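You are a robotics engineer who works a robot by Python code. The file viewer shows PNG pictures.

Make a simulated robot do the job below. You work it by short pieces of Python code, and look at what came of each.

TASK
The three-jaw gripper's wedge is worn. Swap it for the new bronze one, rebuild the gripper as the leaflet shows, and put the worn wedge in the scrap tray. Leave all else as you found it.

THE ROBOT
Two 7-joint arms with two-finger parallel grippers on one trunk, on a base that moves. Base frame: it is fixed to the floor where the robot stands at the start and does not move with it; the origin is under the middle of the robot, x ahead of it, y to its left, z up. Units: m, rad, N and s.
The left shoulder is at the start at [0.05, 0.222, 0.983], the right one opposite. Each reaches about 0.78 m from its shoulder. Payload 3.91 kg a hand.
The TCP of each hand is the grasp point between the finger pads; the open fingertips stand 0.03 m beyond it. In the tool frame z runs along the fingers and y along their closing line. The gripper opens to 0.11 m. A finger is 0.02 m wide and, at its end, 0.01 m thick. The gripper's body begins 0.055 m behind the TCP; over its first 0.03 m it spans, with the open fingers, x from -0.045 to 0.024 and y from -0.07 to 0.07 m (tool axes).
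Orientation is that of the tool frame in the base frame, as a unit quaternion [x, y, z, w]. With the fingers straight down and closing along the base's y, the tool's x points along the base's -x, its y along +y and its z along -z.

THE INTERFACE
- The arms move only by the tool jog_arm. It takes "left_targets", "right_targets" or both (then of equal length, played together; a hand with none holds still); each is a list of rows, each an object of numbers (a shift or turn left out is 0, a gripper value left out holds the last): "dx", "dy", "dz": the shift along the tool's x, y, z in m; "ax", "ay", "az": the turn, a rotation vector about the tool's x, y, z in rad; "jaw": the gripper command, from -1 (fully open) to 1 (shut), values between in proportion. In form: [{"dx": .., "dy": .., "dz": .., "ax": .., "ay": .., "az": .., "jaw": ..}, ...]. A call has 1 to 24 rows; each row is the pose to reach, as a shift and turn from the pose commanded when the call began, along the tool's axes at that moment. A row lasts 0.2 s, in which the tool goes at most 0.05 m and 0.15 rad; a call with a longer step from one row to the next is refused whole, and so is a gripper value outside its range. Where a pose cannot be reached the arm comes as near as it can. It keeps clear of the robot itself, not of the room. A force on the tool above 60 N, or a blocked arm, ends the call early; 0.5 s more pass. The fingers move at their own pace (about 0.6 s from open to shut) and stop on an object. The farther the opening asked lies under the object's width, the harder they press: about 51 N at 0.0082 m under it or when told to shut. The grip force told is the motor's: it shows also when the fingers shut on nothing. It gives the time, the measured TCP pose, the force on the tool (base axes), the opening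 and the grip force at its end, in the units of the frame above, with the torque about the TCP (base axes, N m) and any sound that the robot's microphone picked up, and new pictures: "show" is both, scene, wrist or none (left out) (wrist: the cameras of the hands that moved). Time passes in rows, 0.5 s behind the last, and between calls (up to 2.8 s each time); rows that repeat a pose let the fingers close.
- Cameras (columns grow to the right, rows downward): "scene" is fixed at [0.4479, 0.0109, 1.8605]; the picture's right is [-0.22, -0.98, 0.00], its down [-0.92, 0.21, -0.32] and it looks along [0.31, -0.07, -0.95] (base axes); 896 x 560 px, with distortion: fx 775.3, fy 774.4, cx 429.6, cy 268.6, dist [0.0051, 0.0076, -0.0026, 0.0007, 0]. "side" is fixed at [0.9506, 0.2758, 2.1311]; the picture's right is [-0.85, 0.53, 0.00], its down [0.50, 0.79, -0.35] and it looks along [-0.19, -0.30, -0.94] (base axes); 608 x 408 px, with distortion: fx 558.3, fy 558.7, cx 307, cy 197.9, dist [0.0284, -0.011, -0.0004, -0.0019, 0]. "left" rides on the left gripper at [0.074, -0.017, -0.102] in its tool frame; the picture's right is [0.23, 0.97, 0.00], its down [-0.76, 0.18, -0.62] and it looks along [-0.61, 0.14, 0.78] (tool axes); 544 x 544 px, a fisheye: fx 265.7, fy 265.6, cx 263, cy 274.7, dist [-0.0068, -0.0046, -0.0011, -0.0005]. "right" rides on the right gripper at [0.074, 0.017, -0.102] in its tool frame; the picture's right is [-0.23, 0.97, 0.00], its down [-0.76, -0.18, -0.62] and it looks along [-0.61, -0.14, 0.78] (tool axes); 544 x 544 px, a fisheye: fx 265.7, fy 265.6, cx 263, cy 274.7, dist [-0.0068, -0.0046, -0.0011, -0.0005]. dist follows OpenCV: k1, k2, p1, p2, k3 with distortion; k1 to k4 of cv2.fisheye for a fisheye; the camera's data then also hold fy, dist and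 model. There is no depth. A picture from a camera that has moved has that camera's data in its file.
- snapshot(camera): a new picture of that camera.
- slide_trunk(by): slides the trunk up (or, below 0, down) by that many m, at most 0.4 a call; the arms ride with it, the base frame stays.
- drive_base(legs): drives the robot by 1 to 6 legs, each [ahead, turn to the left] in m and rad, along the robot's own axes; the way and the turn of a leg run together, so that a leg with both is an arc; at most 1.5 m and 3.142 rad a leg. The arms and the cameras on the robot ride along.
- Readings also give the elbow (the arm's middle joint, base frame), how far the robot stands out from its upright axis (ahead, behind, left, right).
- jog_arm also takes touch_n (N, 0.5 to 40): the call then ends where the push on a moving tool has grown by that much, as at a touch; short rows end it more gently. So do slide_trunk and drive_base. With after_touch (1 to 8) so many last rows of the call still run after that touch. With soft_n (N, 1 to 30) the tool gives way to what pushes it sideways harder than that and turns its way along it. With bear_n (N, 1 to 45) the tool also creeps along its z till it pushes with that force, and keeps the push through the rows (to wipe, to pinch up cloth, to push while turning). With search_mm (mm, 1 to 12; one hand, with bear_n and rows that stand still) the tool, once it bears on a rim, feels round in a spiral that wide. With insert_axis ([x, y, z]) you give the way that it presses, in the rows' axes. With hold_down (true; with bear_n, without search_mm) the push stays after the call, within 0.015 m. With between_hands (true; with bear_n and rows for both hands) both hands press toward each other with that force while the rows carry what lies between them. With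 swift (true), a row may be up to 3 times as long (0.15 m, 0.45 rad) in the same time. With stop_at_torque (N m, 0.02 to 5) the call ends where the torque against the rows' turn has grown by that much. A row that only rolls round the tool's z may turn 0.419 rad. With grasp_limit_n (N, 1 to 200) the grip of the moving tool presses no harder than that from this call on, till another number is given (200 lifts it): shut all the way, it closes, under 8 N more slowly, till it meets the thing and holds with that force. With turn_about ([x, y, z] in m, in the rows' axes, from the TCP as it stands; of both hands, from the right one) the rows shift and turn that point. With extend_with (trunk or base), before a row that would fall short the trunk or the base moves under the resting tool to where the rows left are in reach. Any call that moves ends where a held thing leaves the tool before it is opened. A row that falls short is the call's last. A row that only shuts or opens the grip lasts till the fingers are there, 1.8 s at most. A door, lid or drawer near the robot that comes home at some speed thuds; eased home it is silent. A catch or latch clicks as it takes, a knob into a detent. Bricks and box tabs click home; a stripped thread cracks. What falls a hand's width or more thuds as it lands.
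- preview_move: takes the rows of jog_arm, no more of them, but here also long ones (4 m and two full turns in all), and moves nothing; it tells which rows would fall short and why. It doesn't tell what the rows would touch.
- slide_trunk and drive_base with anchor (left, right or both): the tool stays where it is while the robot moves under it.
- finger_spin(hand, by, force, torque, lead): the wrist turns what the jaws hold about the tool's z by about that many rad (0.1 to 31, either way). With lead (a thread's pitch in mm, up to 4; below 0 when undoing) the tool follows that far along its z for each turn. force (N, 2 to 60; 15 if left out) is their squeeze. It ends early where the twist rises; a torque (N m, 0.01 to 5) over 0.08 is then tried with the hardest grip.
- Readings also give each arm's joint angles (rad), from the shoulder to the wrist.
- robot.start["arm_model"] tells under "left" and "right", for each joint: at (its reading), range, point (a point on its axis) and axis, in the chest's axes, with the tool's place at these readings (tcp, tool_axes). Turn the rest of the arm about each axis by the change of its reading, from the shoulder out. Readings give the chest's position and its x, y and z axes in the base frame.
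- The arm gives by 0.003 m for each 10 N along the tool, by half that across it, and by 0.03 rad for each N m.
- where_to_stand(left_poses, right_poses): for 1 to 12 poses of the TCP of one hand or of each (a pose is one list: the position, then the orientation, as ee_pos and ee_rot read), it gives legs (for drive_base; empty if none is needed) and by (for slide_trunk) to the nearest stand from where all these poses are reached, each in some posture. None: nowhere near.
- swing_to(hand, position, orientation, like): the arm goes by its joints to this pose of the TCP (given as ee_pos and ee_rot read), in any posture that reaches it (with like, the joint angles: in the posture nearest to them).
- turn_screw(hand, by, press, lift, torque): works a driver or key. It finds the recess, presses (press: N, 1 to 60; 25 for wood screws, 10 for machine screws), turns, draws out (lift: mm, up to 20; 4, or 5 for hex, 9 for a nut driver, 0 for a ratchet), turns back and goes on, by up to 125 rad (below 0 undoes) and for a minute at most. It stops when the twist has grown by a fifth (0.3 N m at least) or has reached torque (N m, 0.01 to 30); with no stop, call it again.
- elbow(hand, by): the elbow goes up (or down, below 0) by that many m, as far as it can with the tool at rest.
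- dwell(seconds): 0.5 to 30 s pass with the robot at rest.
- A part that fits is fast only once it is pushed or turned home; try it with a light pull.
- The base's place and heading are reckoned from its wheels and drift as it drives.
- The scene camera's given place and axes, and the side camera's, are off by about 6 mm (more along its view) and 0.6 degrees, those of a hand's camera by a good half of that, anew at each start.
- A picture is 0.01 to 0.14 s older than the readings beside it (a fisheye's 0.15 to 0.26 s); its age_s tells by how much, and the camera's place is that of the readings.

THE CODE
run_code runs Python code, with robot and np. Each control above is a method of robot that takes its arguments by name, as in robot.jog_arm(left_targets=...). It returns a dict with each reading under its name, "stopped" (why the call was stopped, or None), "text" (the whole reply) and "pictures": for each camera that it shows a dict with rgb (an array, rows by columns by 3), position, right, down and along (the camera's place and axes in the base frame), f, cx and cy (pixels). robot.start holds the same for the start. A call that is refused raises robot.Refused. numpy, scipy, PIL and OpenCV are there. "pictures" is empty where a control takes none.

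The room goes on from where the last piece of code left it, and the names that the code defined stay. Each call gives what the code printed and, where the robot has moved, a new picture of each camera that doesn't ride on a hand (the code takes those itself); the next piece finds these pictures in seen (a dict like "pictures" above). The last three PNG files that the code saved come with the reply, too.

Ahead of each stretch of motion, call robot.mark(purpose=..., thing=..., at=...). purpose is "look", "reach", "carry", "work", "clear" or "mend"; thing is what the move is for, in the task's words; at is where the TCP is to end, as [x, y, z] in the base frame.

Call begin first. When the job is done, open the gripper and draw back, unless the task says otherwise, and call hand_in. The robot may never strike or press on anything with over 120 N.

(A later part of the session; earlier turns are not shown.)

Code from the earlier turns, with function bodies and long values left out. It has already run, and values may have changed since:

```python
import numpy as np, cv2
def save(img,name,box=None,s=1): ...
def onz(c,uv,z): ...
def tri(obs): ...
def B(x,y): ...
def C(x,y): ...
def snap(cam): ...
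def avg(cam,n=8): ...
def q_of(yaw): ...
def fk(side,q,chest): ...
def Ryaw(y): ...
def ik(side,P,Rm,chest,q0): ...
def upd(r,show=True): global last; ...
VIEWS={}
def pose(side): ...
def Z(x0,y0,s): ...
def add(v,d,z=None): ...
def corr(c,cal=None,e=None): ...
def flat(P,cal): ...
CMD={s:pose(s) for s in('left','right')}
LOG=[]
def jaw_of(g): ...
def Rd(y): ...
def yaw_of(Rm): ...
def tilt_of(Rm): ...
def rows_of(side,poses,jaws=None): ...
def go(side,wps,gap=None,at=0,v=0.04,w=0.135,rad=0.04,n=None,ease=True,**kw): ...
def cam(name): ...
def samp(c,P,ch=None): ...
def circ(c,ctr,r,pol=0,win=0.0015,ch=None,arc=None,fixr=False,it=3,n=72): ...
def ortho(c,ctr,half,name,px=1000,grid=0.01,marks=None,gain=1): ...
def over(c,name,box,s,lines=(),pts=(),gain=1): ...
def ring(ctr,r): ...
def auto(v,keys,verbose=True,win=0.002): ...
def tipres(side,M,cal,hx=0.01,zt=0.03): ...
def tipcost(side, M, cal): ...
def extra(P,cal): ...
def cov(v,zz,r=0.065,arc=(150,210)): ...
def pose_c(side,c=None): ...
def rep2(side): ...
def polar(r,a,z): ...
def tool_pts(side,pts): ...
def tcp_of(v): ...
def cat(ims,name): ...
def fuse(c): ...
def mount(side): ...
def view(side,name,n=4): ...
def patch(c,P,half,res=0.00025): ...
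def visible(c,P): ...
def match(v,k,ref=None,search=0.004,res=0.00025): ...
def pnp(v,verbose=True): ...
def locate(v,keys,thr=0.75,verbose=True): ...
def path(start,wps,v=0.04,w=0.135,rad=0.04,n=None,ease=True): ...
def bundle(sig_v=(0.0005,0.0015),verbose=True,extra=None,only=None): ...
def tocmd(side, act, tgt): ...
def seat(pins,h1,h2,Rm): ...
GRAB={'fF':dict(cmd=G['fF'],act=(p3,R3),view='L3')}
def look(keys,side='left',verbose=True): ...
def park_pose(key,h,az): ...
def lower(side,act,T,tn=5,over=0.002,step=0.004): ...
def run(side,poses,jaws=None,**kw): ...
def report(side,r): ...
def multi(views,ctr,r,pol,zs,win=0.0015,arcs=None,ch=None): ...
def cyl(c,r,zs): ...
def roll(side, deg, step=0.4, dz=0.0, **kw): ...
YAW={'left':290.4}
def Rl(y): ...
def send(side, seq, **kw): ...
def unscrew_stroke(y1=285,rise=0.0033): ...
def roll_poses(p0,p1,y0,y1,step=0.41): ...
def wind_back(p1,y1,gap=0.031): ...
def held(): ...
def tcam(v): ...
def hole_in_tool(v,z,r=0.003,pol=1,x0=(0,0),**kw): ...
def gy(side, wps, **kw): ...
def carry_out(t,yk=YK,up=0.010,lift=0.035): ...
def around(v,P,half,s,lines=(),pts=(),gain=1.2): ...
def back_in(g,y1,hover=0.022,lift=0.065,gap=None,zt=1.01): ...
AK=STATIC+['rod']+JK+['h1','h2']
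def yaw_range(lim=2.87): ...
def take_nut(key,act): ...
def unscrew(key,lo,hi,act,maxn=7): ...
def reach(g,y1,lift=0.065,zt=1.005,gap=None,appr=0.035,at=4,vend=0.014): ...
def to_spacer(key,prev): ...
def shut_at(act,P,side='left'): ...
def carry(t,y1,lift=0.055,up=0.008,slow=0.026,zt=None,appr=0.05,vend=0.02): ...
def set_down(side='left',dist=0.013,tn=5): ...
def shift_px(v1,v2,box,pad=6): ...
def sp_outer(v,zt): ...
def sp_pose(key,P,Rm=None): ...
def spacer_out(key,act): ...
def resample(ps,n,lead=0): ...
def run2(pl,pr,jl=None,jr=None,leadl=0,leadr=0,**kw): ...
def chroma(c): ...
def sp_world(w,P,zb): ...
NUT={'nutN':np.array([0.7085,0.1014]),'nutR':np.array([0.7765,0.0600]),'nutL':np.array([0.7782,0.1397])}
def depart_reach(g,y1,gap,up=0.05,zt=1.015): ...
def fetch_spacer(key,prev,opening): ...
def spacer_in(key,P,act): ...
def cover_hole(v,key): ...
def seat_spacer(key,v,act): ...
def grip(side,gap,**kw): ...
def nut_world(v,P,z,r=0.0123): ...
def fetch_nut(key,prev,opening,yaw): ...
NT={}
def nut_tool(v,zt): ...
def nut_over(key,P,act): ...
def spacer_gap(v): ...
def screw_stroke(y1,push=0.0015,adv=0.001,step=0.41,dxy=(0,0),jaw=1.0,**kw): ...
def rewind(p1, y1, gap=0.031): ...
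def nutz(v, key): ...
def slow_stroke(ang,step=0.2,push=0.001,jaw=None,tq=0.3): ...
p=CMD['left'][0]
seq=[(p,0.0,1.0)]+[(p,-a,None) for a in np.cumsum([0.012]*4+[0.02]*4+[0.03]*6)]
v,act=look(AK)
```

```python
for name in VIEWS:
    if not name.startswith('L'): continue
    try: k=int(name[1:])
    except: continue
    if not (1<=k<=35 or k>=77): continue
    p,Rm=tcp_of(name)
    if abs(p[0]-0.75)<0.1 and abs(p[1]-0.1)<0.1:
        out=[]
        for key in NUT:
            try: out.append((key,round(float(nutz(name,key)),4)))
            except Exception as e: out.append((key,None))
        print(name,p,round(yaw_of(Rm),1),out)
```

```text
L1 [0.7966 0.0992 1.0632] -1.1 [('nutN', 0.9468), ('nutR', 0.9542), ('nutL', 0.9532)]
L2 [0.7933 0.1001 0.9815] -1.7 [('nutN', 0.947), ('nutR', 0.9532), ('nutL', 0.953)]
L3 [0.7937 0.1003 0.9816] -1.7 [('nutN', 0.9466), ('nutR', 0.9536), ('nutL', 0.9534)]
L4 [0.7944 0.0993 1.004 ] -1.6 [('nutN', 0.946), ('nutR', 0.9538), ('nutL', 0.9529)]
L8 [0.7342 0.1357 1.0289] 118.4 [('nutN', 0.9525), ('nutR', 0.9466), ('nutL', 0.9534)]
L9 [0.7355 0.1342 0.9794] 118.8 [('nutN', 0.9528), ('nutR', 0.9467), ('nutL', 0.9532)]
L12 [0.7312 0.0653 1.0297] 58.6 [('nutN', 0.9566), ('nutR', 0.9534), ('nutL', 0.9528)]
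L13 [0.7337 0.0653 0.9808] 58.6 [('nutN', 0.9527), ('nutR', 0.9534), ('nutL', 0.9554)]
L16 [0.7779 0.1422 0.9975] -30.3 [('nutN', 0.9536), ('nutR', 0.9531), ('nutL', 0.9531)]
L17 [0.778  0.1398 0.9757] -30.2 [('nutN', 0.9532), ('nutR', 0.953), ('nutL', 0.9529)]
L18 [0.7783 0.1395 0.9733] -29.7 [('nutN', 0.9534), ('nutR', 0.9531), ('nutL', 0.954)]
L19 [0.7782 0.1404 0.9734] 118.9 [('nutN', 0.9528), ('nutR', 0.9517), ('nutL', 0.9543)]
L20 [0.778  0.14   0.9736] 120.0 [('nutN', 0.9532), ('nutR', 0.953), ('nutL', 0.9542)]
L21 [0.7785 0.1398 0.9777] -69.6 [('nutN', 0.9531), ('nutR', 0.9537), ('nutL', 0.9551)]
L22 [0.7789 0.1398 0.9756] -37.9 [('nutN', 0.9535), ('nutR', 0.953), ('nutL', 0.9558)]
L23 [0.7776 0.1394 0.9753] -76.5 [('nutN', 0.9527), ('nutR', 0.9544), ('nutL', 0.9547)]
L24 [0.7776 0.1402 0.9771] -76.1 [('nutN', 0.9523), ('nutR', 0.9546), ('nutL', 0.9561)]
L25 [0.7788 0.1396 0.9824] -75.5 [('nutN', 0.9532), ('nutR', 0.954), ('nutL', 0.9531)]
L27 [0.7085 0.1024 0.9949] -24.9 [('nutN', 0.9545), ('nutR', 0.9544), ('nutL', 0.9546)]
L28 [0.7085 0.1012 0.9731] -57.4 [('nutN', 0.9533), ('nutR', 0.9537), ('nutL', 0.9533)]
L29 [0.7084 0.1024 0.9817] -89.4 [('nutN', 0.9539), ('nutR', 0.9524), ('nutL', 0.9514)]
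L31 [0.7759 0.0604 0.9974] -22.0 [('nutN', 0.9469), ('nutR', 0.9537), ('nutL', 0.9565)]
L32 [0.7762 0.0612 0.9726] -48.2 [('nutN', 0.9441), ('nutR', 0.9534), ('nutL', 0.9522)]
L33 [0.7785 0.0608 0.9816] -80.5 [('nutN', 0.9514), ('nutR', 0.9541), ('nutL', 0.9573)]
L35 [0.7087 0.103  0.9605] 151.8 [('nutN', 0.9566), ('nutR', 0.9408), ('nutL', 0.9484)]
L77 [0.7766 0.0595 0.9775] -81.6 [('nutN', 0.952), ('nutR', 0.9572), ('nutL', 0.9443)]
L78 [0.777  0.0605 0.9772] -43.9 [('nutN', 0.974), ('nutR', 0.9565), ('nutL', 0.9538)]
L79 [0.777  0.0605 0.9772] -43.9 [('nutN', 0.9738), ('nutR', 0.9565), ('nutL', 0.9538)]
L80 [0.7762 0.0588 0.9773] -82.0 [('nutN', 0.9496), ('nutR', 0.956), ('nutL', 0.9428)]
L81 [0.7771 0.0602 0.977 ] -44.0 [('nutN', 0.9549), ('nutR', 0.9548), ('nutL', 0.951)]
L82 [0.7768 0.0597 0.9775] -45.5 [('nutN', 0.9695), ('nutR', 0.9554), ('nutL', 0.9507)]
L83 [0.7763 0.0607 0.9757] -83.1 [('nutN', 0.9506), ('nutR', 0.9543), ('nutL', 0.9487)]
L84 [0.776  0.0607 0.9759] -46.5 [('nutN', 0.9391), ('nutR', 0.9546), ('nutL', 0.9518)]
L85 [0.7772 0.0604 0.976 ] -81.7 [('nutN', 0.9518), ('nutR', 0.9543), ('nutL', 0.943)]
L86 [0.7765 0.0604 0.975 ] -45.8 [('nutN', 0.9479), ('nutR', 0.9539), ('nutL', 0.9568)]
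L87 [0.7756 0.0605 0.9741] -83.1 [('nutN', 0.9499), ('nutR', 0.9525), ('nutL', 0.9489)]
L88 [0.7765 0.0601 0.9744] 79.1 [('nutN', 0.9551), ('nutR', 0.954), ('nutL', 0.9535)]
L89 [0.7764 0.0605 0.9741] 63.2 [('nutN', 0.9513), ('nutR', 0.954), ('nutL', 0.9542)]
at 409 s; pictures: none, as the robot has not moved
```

```python
from PIL import Image
def unwrap(v,ctr,zt,th=np.arange(-180,180,0.5)):
    c=tcam(v); t=np.radians(th); U=np.c_[np.cos(t),np.sin(t),0*t]
    rr=np.linspace(0.009,0.0145,40)
    top=samp(c,np.r_[ctr[:2],zt]+U[None]*rr[:,None,None],None)
    zz=np.linspace(0,0.016,60)
    side=samp(c,np.r_[ctr[:2],zt]+U[None]*0.0122+zz[:,None,None]*np.array([0,0,1.]),None)
    return np.vstack([top,side])
ims=[]
for vv in ['L86','L87','L88','L89']:
    o=nut_tool(vv,0.0211); g=unwrap(vv,o,0.0211); ims+= [np.clip((g-15)*3,0,255),np.full((4,g.shape[1]),255)]
Image.fromarray(np.vstack(ims).astype(np.uint8)).resize((1440,832),Image.BICUBIC).save('a.png')
a=[np.clip(VIEWS[vv]['rgb'][195:265,225:295].astype(float)*2.6,0,255).astype(np.uint8) for vv in ['L88','L89']]
Image.fromarray(np.hstack(a)).resize((1400,700),Image.BICUBIC).save('b.png')
```

```text
at 409 s; pictures: a.png, b.png
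```

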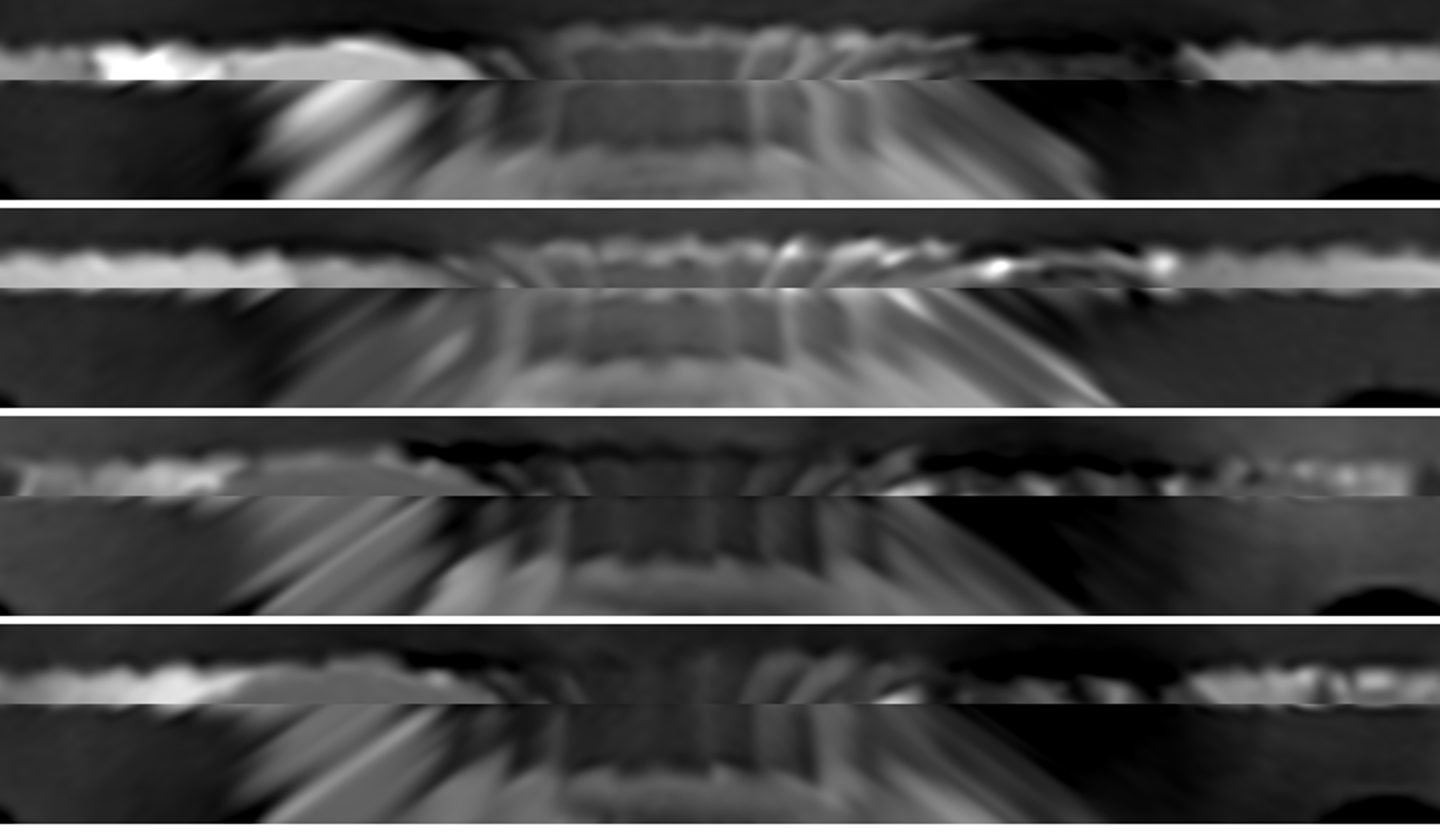

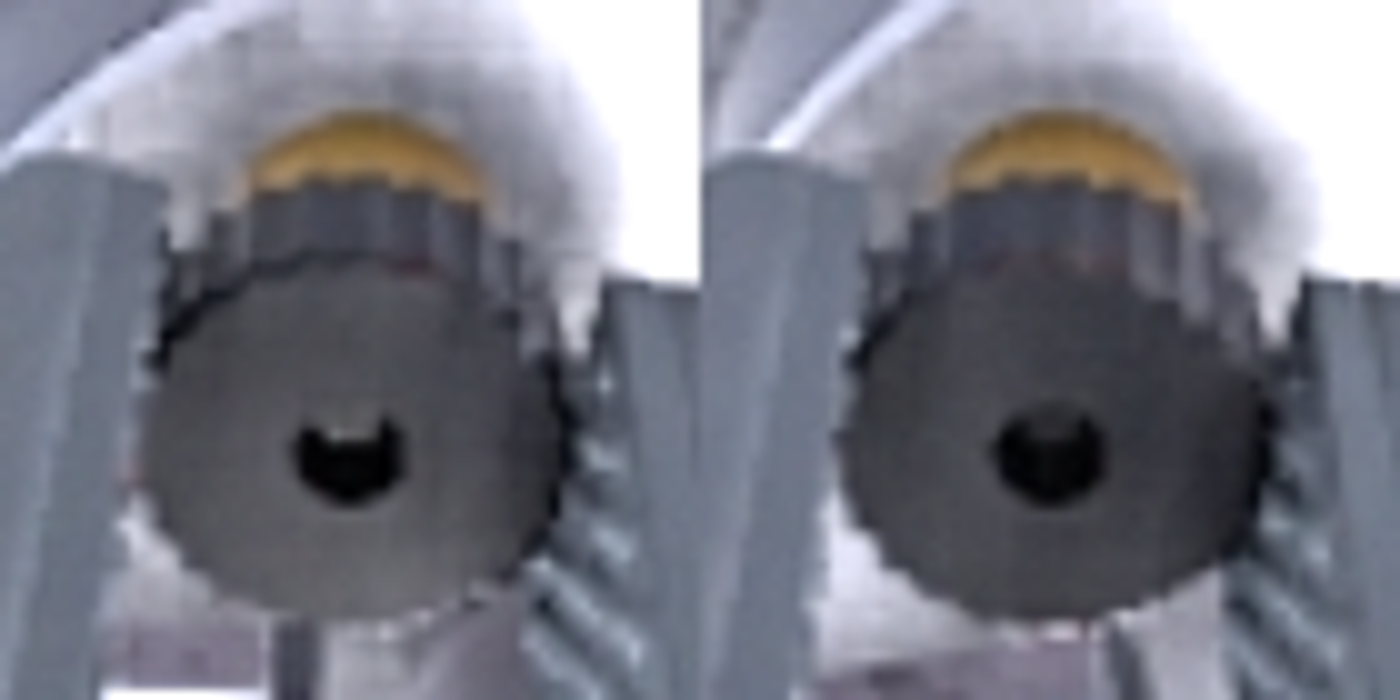

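```python
p=CMD['left'][0]
seq=[(p,-a,None) for a in np.cumsum([0.025]*24)]
r=send('left',seq,stop_at_torque=0.3)
print(YAW)
v,act=look(AK); print('end',act[0],'nut z',nutz(v,'nutR'),nut_tool(v,0.0211),spacer_gap(v))
save(VIEWS[v]['rgb'],'b.png',(160,140,360,280),5)
```

```text
t=413.6 pos=[0.7761 0.0606 0.9744] yaw=28.38 tilt=[0.08 0.14] err_mm=[ 0.2  0.  -0.1] F=[-0.6, -1.6, -0.3] T=[0.01, 0.03, 0.36] gap=0.024 grip=49.6
{'left': np.float64(27.264007318797397), 'right': 20}
L90 pnp {'scrNR': 0.1, 'scrFR': 0.1, 'bL': 0.2, 'bR': 0.2, 'gL': 0.2, 'gR': 0.4, 'pNR': 0.8, 'rod': 0.5, 'jL1': 0.3, 'jL2': 0.5} e [ -1.4  -0.6  -0.2  -0.1   7.6 -14.2]
  tcp [0.7764 0.0596 0.9746] yaw 29.30 tilt [0.24 0.01]
end [0.7764 0.0596 0.9746] nut z 0.9527875351689175 [ 0.0007 -0.0002  0.0211] [-0.0007  0.0009  0.041 ]
at 414 s; pictures: scene, side, b.png
```

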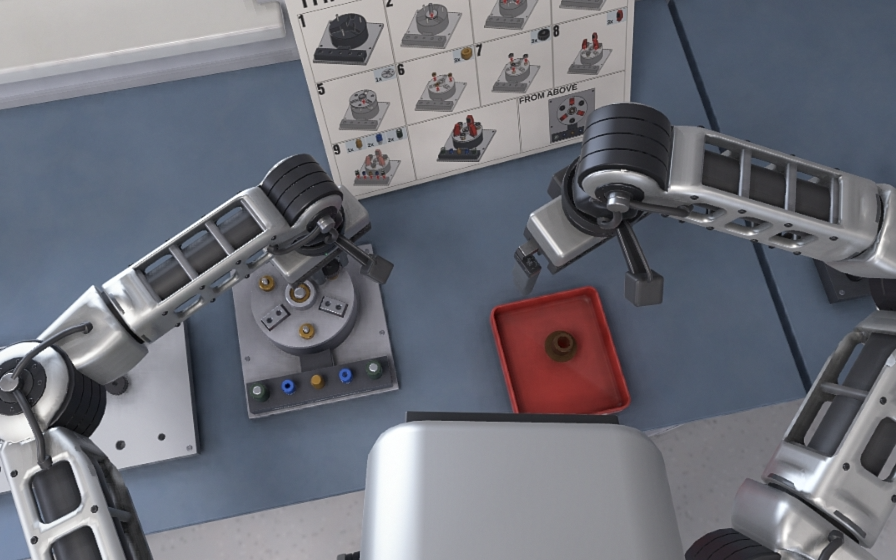

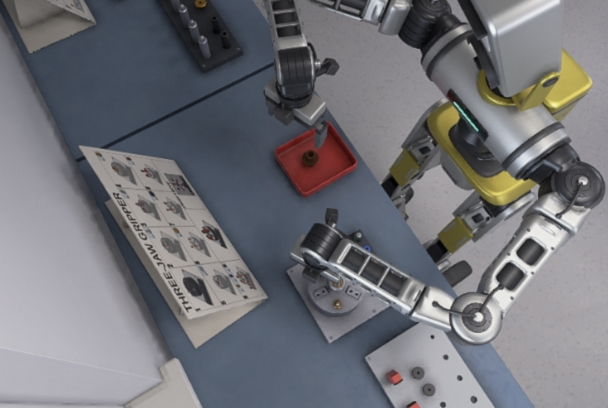

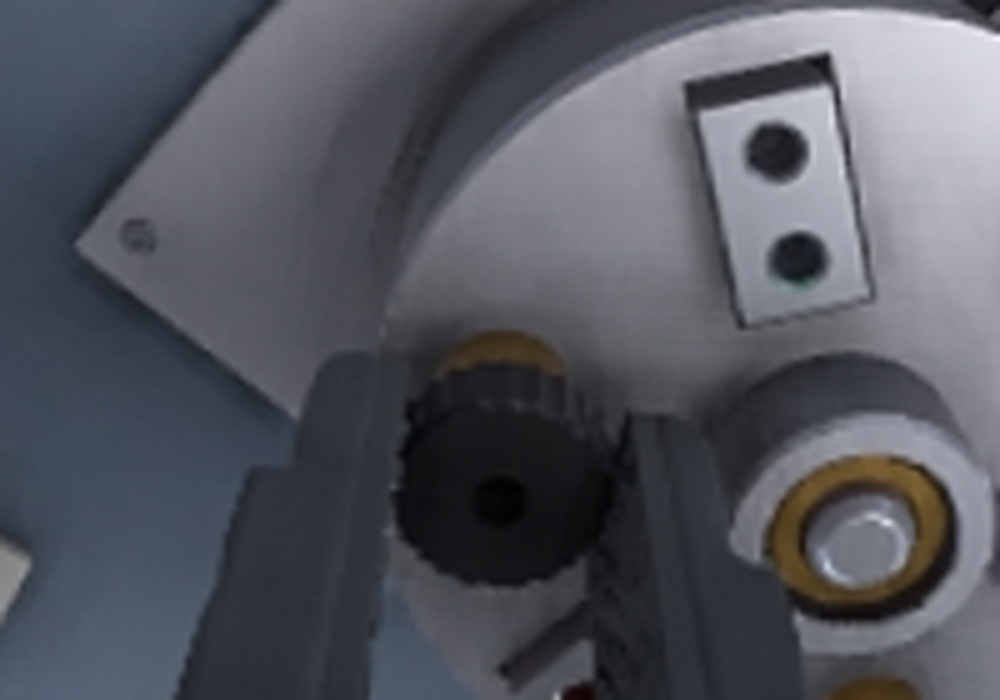

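```python
view('left','L90b',n=12)
ims=[]
import matplotlib
for vv in ['L88','L89','L90','L90b']:
    o=np.array([0.0007,-0.0003]); g=unwrap(vv,o,0.0211); ims+= [np.clip((g-15)*3.5,0,255),np.full((4,g.shape[1]),255)]
Image.fromarray(np.vstack(ims).astype(np.uint8)[:,200:520]).resize((1280,832),Image.BICUBIC).save('a.png')
a=[np.clip(VIEWS[vv]['rgb'][195:265,225:295].astype(float)*2.6,0,255).astype(np.uint8) for vv in ['L88','L89','L90b']]
Image.fromarray(np.hstack(a)).resize((1680,560),Image.BICUBIC).save('b.png')
```

```text
Traceback (most recent call last):
  File "code97", line 3, in <module>
    import matplotlib
ModuleNotFoundError: No module named 'matplotlib'
at 414 s; pictures: none, as the robot has not moved
```

```python
ims=[]
for vv in ['L88','L89','L90','L90b']:
    o=np.array([0.0007,-0.0003]); g=unwrap(vv,o,0.0211); ims+= [np.clip((g-15)*3.5,0,255),np.full((4,g.shape[1]),255)]
Image.fromarray(np.vstack(ims).astype(np.uint8)[:,200:520]).resize((1280,832),Image.BICUBIC).save('a.png')
a=[np.clip(VIEWS[vv]['rgb'][195:265,225:295].astype(float)*2.6,0,255).astype(np.uint8) for vv in ['L88','L89','L90b']]
Image.fromarray(np.hstack(a)).resize((1680,560),Image.BICUBIC).save('b.png')
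```

```text
at 414 s; pictures: a.png, b.png
```

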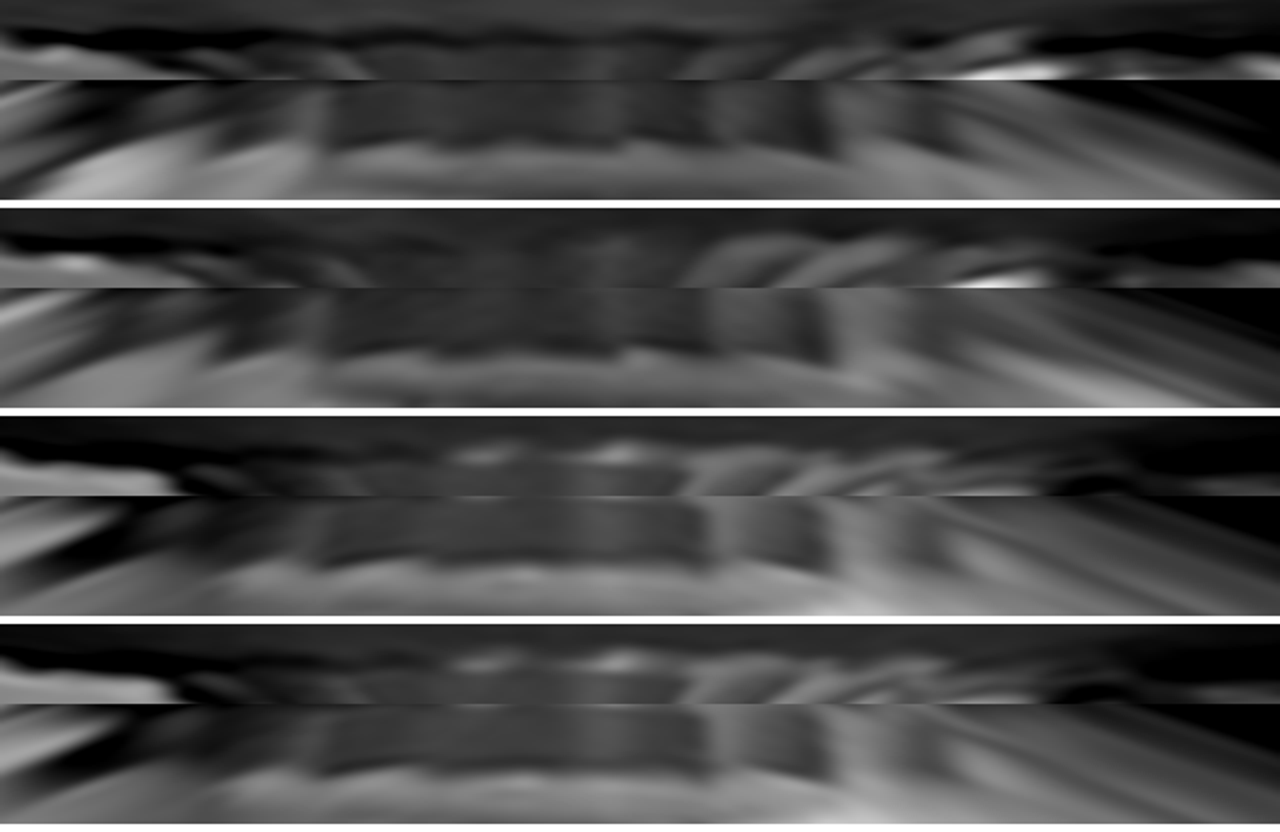

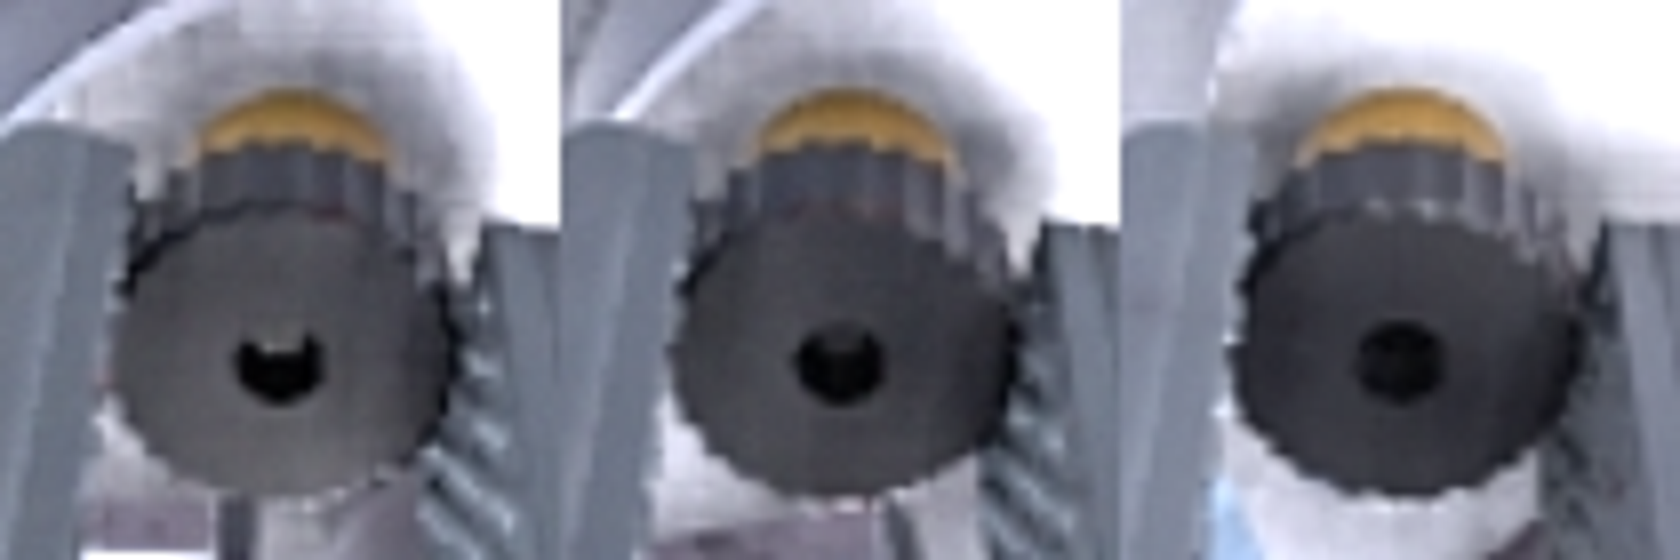

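```python
for i,l in enumerate(LOG):
    if l[0]!='left': continue
    p=l[2][0]
    if min(np.hypot(p[0]-NUT[k][0],p[1]-NUT[k][1]) for k in NUT)<0.004 and 0.97<p[2]<0.985:
        print(i,np.round(p,4),'cmd yaw %.2f meas %.2f lag %.2f dz %.1f'%(yaw_of(l[1][1]),yaw_of(l[2][1]),(yaw_of(l[2][1])-yaw_of(l[1][1])+180)%360-180,(p[2]-l[1][0][2])*1000),(l[3] or '')[:80])
```

```text
21 [0.7787 0.1398 0.9751] cmd yaw -29.80 meas -30.16 lag -0.36 dz 0.1 
22 [0.7781 0.1395 0.9736] cmd yaw -29.66 meas -29.80 lag -0.14 dz 0.6 
23 [0.7777 0.1396 0.9746] cmd yaw 120.34 meas 120.00 lag -0.34 dz 0.0 stopped in row 5 (left hand): the force on the tool changed by as much as was as
24 [0.7786 0.1396 0.9745] cmd yaw -77.51 meas -77.66 lag -0.15 dz -1.1 
25 [0.7781 0.1392 0.976 ] cmd yaw -37.91 meas -38.43 lag -0.52 dz 0.4 
26 [0.7785 0.1392 0.9755] cmd yaw -74.91 meas -75.05 lag -0.14 dz -3.4 
27 [0.7775 0.1388 0.9773] cmd yaw -37.91 meas -38.43 lag -0.52 dz 0.9 
28 [0.778  0.1393 0.9778] cmd yaw -74.91 meas -74.89 lag 0.02 dz -2.4 
29 [0.7772 0.1398 0.9757] cmd yaw -37.91 meas -38.07 lag -0.16 dz -1.5 
30 [0.7783 0.1395 0.983 ] cmd yaw -74.91 meas -75.05 lag -0.14 dz 0.8 
35 [0.7086 0.1004 0.9727] cmd yaw -57.43 meas -57.49 lag -0.06 dz -1.5 
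36 [0.7077 0.1009 0.9753] cmd yaw -88.55 meas -88.70 lag -0.15 dz -0.1 
37 [0.7072 0.1009 0.9754] cmd yaw -57.43 meas -57.74 lag -0.31 dz -0.4 
38 [0.7078 0.1019 0.9745] cmd yaw -88.55 meas -88.70 lag -0.15 dz -2.5 
39 [0.7087 0.0999 0.9764] cmd yaw -57.43 meas -57.64 lag -0.21 dz -0.3 
40 [0.7087 0.1004 0.9765] cmd yaw -88.55 meas -88.70 lag -0.15 dz -1.4 
41 [0.7077 0.1008 0.9764] cmd yaw -57.43 meas -57.64 lag -0.21 dz -1.2 
42 [0.7092 0.1015 0.977 ] cmd yaw -88.55 meas -88.87 lag -0.31 dz -5.6 
43 [0.7078 0.1014 0.9771] cmd yaw -57.43 meas -57.74 lag -0.31 dz -1.4 
44 [0.7093 0.1029 0.9822] cmd yaw -88.55 meas -88.70 lag -0.15 dz -1.3 
49 [0.7772 0.0599 0.9727] cmd yaw -48.24 meas -48.26 lag -0.02 dz 0.5 
50 [0.7782 0.0588 0.9746] cmd yaw -48.24 meas -48.16 lag 0.08 dz 1.3 
51 [0.7768 0.0595 0.9753] cmd yaw -79.36 meas -79.61 lag -0.25 dz 0.8 
52 [0.7762 0.0592 0.9739] cmd yaw -48.24 meas -48.41 lag -0.17 dz -0.3 
53 [0.7772 0.0586 0.9734] cmd yaw -79.36 meas -79.29 lag 0.08 dz -2.0 
54 [0.7787 0.0579 0.9747] cmd yaw -48.24 meas -48.31 lag -0.07 dz -0.4 
55 [0.7777 0.0592 0.9764] cmd yaw -79.36 meas -79.61 lag -0.25 dz 0.1 
56 [0.778  0.0596 0.976 ] cmd yaw -48.24 meas -48.52 lag -0.28 dz -0.0 
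57 [0.7754 0.0585 0.9773] cmd yaw -79.36 meas -79.54 lag -0.17 dz -3.7 
58 [0.7779 0.0597 0.9774] cmd yaw -48.24 meas -48.67 lag -0.43 dz 0.5 
59 [0.7786 0.0587 0.9813] cmd yaw -79.36 meas -79.70 lag -0.34 dz -0.6 
119 [0.7774 0.0595 0.9775] cmd yaw -81.59 meas -81.56 lag 0.03 dz 0.0 stopped in row 7 (left hand): the force on the tool changed by as much as was as
120 [0.7768 0.0601 0.9775] cmd yaw -45.59 meas -45.28 lag 0.31 dz 2.8 
121 [0.7766 0.0594 0.9784] cmd yaw -81.59 meas -81.81 lag -0.22 dz 0.9 
122 [0.7766 0.061  0.9774] cmd yaw -45.59 meas -45.54 lag 0.05 dz 4.4 
123 [0.7767 0.061  0.9774] cmd yaw -45.59 meas -45.39 lag 0.20 dz -2.1 
124 [0.7755 0.0603 0.9771] cmd yaw -81.59 meas -81.72 lag -0.13 dz 0.9 
125 [0.776  0.0611 0.9754] cmd yaw -46.59 meas -47.03 lag -0.44 dz 1.7 
126 [0.7772 0.0602 0.9754] cmd yaw -81.59 meas -81.72 lag -0.13 dz -0.1 
127 [0.7768 0.0612 0.9753] cmd yaw -46.59 meas -47.03 lag -0.44 dz 2.3 
128 [0.7756 0.0614 0.9756] cmd yaw -81.59 meas -81.72 lag -0.13 dz 1.4 
129 [0.7759 0.0606 0.9745] cmd yaw 79.29 meas 79.29 lag -0.00 dz 1.9 stopped in row 20 (left hand): the torque grew by the amount asked; the commande
130 [0.776  0.0606 0.9745] cmd yaw 61.64 meas 62.67 lag 1.03 dz 0.0 
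131 [0.7761 0.0606 0.9744] cmd yaw 27.26 meas 28.38 lag 1.11 dz -0.1
at 414 s; pictures: none, as the robot has not moved
```

```python
CMD['left']=(CMD['left'][0],Rd(28.3)); YAW['left']=28.3
# the robot's own commanded yaw is 27.3: keep the books true to it
CMD['left']=LOG[-1][1]; YAW['left']=yaw_of(CMD['left'][1])
P,act=fetch_nut('nutN','thumb nut, screwed home',0.034,135)
```

```text
t=414.2 pos=[0.7761 0.0607 0.9744] yaw=27.77 tilt=[0.22 0.05] err_mm=[ 0.2  0.1 -0.1] F=[-0.1, 0.0, 0.3] T=[0.01, 0.02, 0.03] gap=0.034 grip=0.1
t=418.3 pos=[0.7027 0.3451 0.9129] yaw=135.33 tilt=[-0.19 -0.17] err_mm=[-2.4 -1.5 -0.4] F=[0.1, -0.6, 0.3] T=[-0.01, -0.05, -0.01] gap=0.034 grip=0.1
L91 pnp {'scrNL': 0.1, 'gL': 0.3, 'pNR': 0.1, 'pFR': 0.2, 'h1': 0.2} e [-0.5  0.3 -1.4 -0.6  1.1 -0.9]
  tcp [0.7038 0.3456 0.9146] yaw 135.32 tilt [-0.11 -0.15]
nut [0.7051 0.347  0.8908] (array([0.7048, 0.3472, 0.8908]), np.float64(0.0032319113766769315), np.float64(0.10474764689559005)) expected [0.7051 0.3466] offset [ 0.0012  0.0015 -0.0026]
at 418 s; pictures: scene, side, a.png, b.png
```

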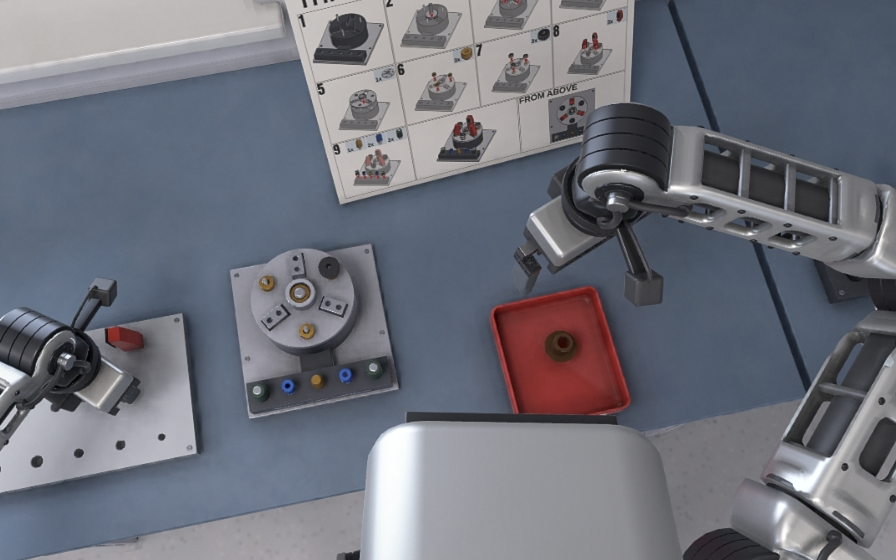

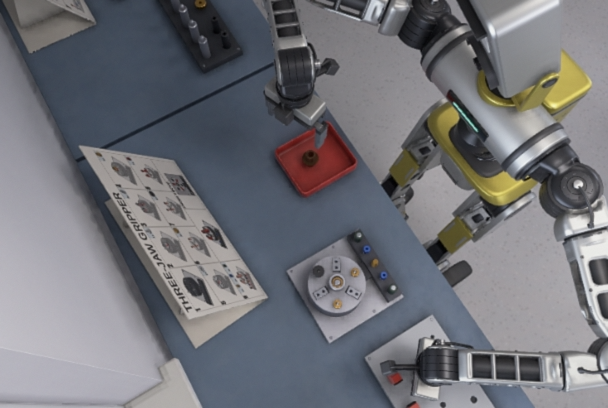

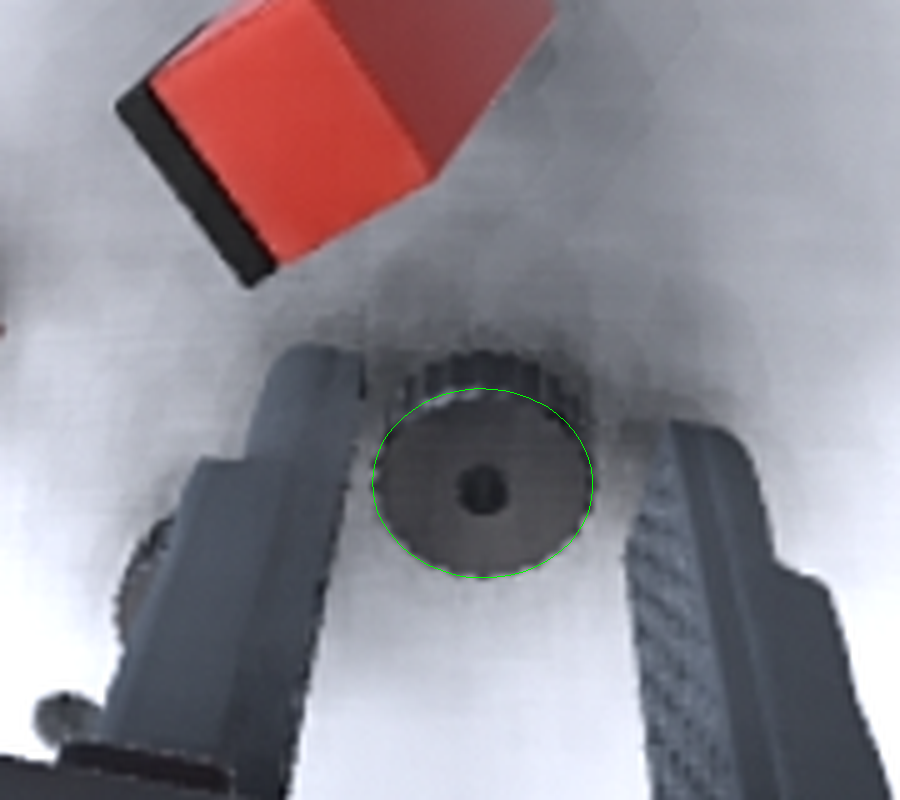

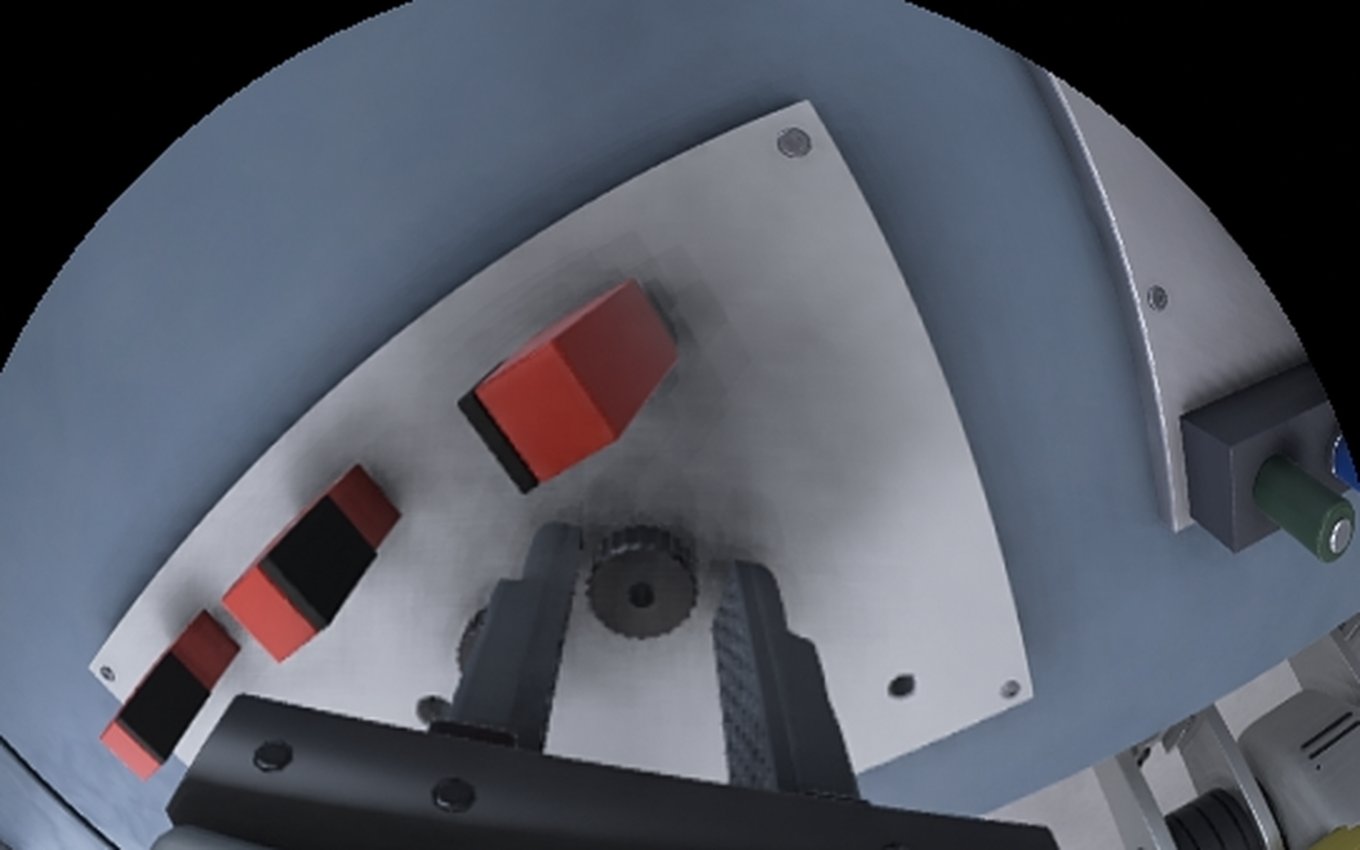

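```python
T,act=nut_over('nutN',P,act)
```

```text
t=419.0 pos=[0.7036 0.3471 0.91  ] yaw=135.69 tilt=[-0.15 -0.06] err_mm=[-2.7 -1.  -0.7] F=[0.0, -0.2, -0.4] T=[-0.02, 0.0, -0.01] gap=0.0243 grip=51.3
L92 pnp {'scrNL': 0.1, 'pNR': 0.2, 'pFR': 0.0, 'h1': 0.1} e [-0.4 -0.8 -0.1  0.7 -0.1 -1.3]
  tcp [0.7043 0.3469 0.9103] yaw 135.80 tilt [-0.06 -0.13]
in tool [0.0005 0.     0.0195]
t=423.6 pos=[0.7094 0.0991 0.9908] yaw=-90.81 tilt=[-0.08  0.08] err_mm=[ 0.9 -1.8 -0.2] F=[0.3, 0.5, -0.3] T=[0.02, 0.0, 0.01] gap=0.0243 grip=51.0
L93 pnp {'scrNL': 0.1, 'scrFL': 0.1, 'bL': 0.2, 'bR': 0.2, 'gL': 0.4, 'gR': 0.1, 'pFR': 0.3, 'rod': 0.2, 'jF1': 0.6, 'jF2': 0.6, 'jL1': 0.7, 'jL2': 0.6} e [ 0.1 -0.1  0.1  1.1 -0.  -0.9]
  tcp [0.7094 0.0992 0.9907] yaw -90.72 tilt [-0.1   0.18]
in tool now [ 0.0005 -0.0001  0.0195] to thread start [-0.0009  0.0017 -0.0147] [1.47, 0.572, -1.504, 1.862, -1.648, 1.609, 2.836]
at 424 s; pictures: scene, side, a.png
```

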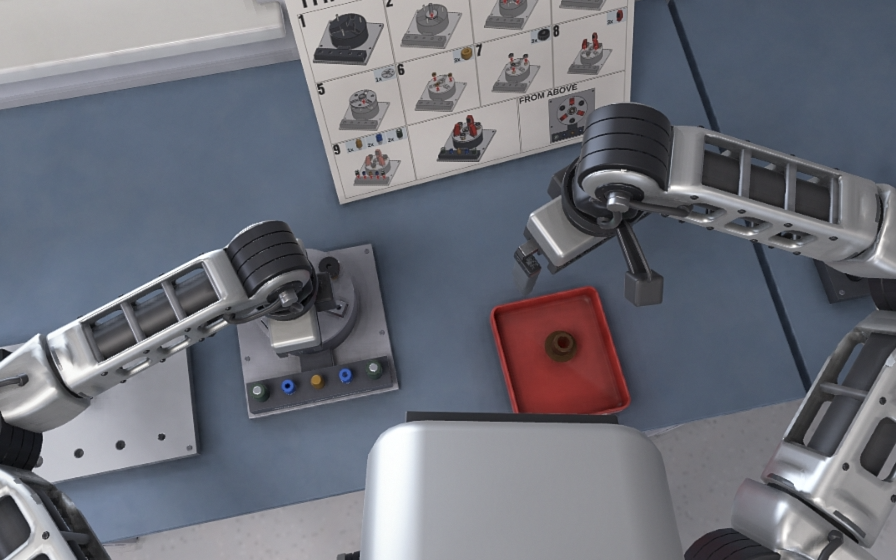

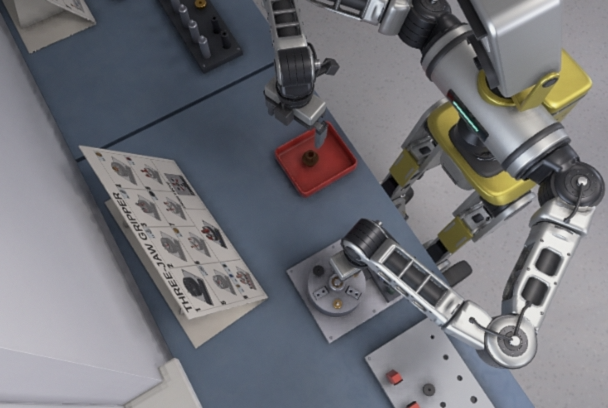

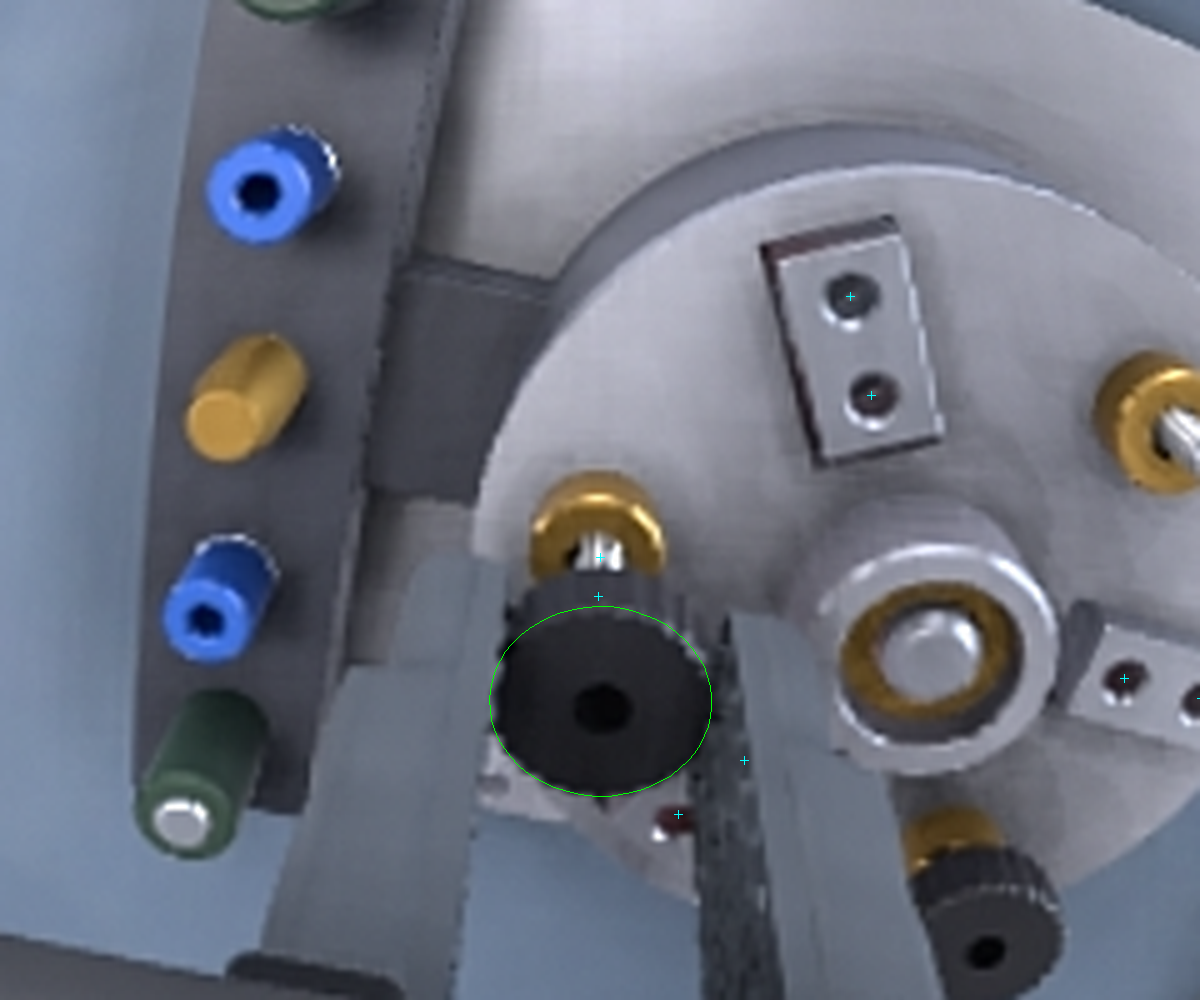

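```python
r=lower('left',act,T,tn=5,over=0.004,step=0.003)
v,act=look(AK); top=act[0]+act[1]@NT['nutN']; print('nut top',top,CMD['left'][0],yaw_range())
save(VIEWS[v]['rgb'],'b.png',(160,140,360,280),5)
```

```text
t=425.8 pos=[0.7078 0.1009 0.9767] yaw=-90.97 tilt=[0. 0.] err_mm=[ 0.2 -1.7  0. ] F=[2.4, -4.4, 0.2] T=[-0.01, 0.04, 0.0] gap=0.0243 grip=50.9
   > stopped in row 8 (left hand): the force on the tool changed by as much as was asked; the commanded pose now lies on the row's line, as far along as the tool got
L94 pnp {'scrNL': 0.2, 'scrFL': 0.1, 'bL': 0.3, 'bR': 0.2, 'gL': 0.4, 'gR': 0.3, 'pFR': 0.2, 'rod': 0.1, 'jF1': 0.4, 'jF2': 0.7, 'jL1': 0.6, 'jL2': 0.6} e [ 0.  -0.   0.9  0.8 -0.  -0.1]
  tcp [0.7085 0.1006 0.976 ] yaw -90.86 tilt [-0.04 -0.01]
nut top [0.7085 0.1011 0.9565] [0.7076 0.1026 0.9767] (np.float64(-57.643239004082375), np.float64(271.2345354010102))
at 426 s; pictures: scene, side, b.png
```

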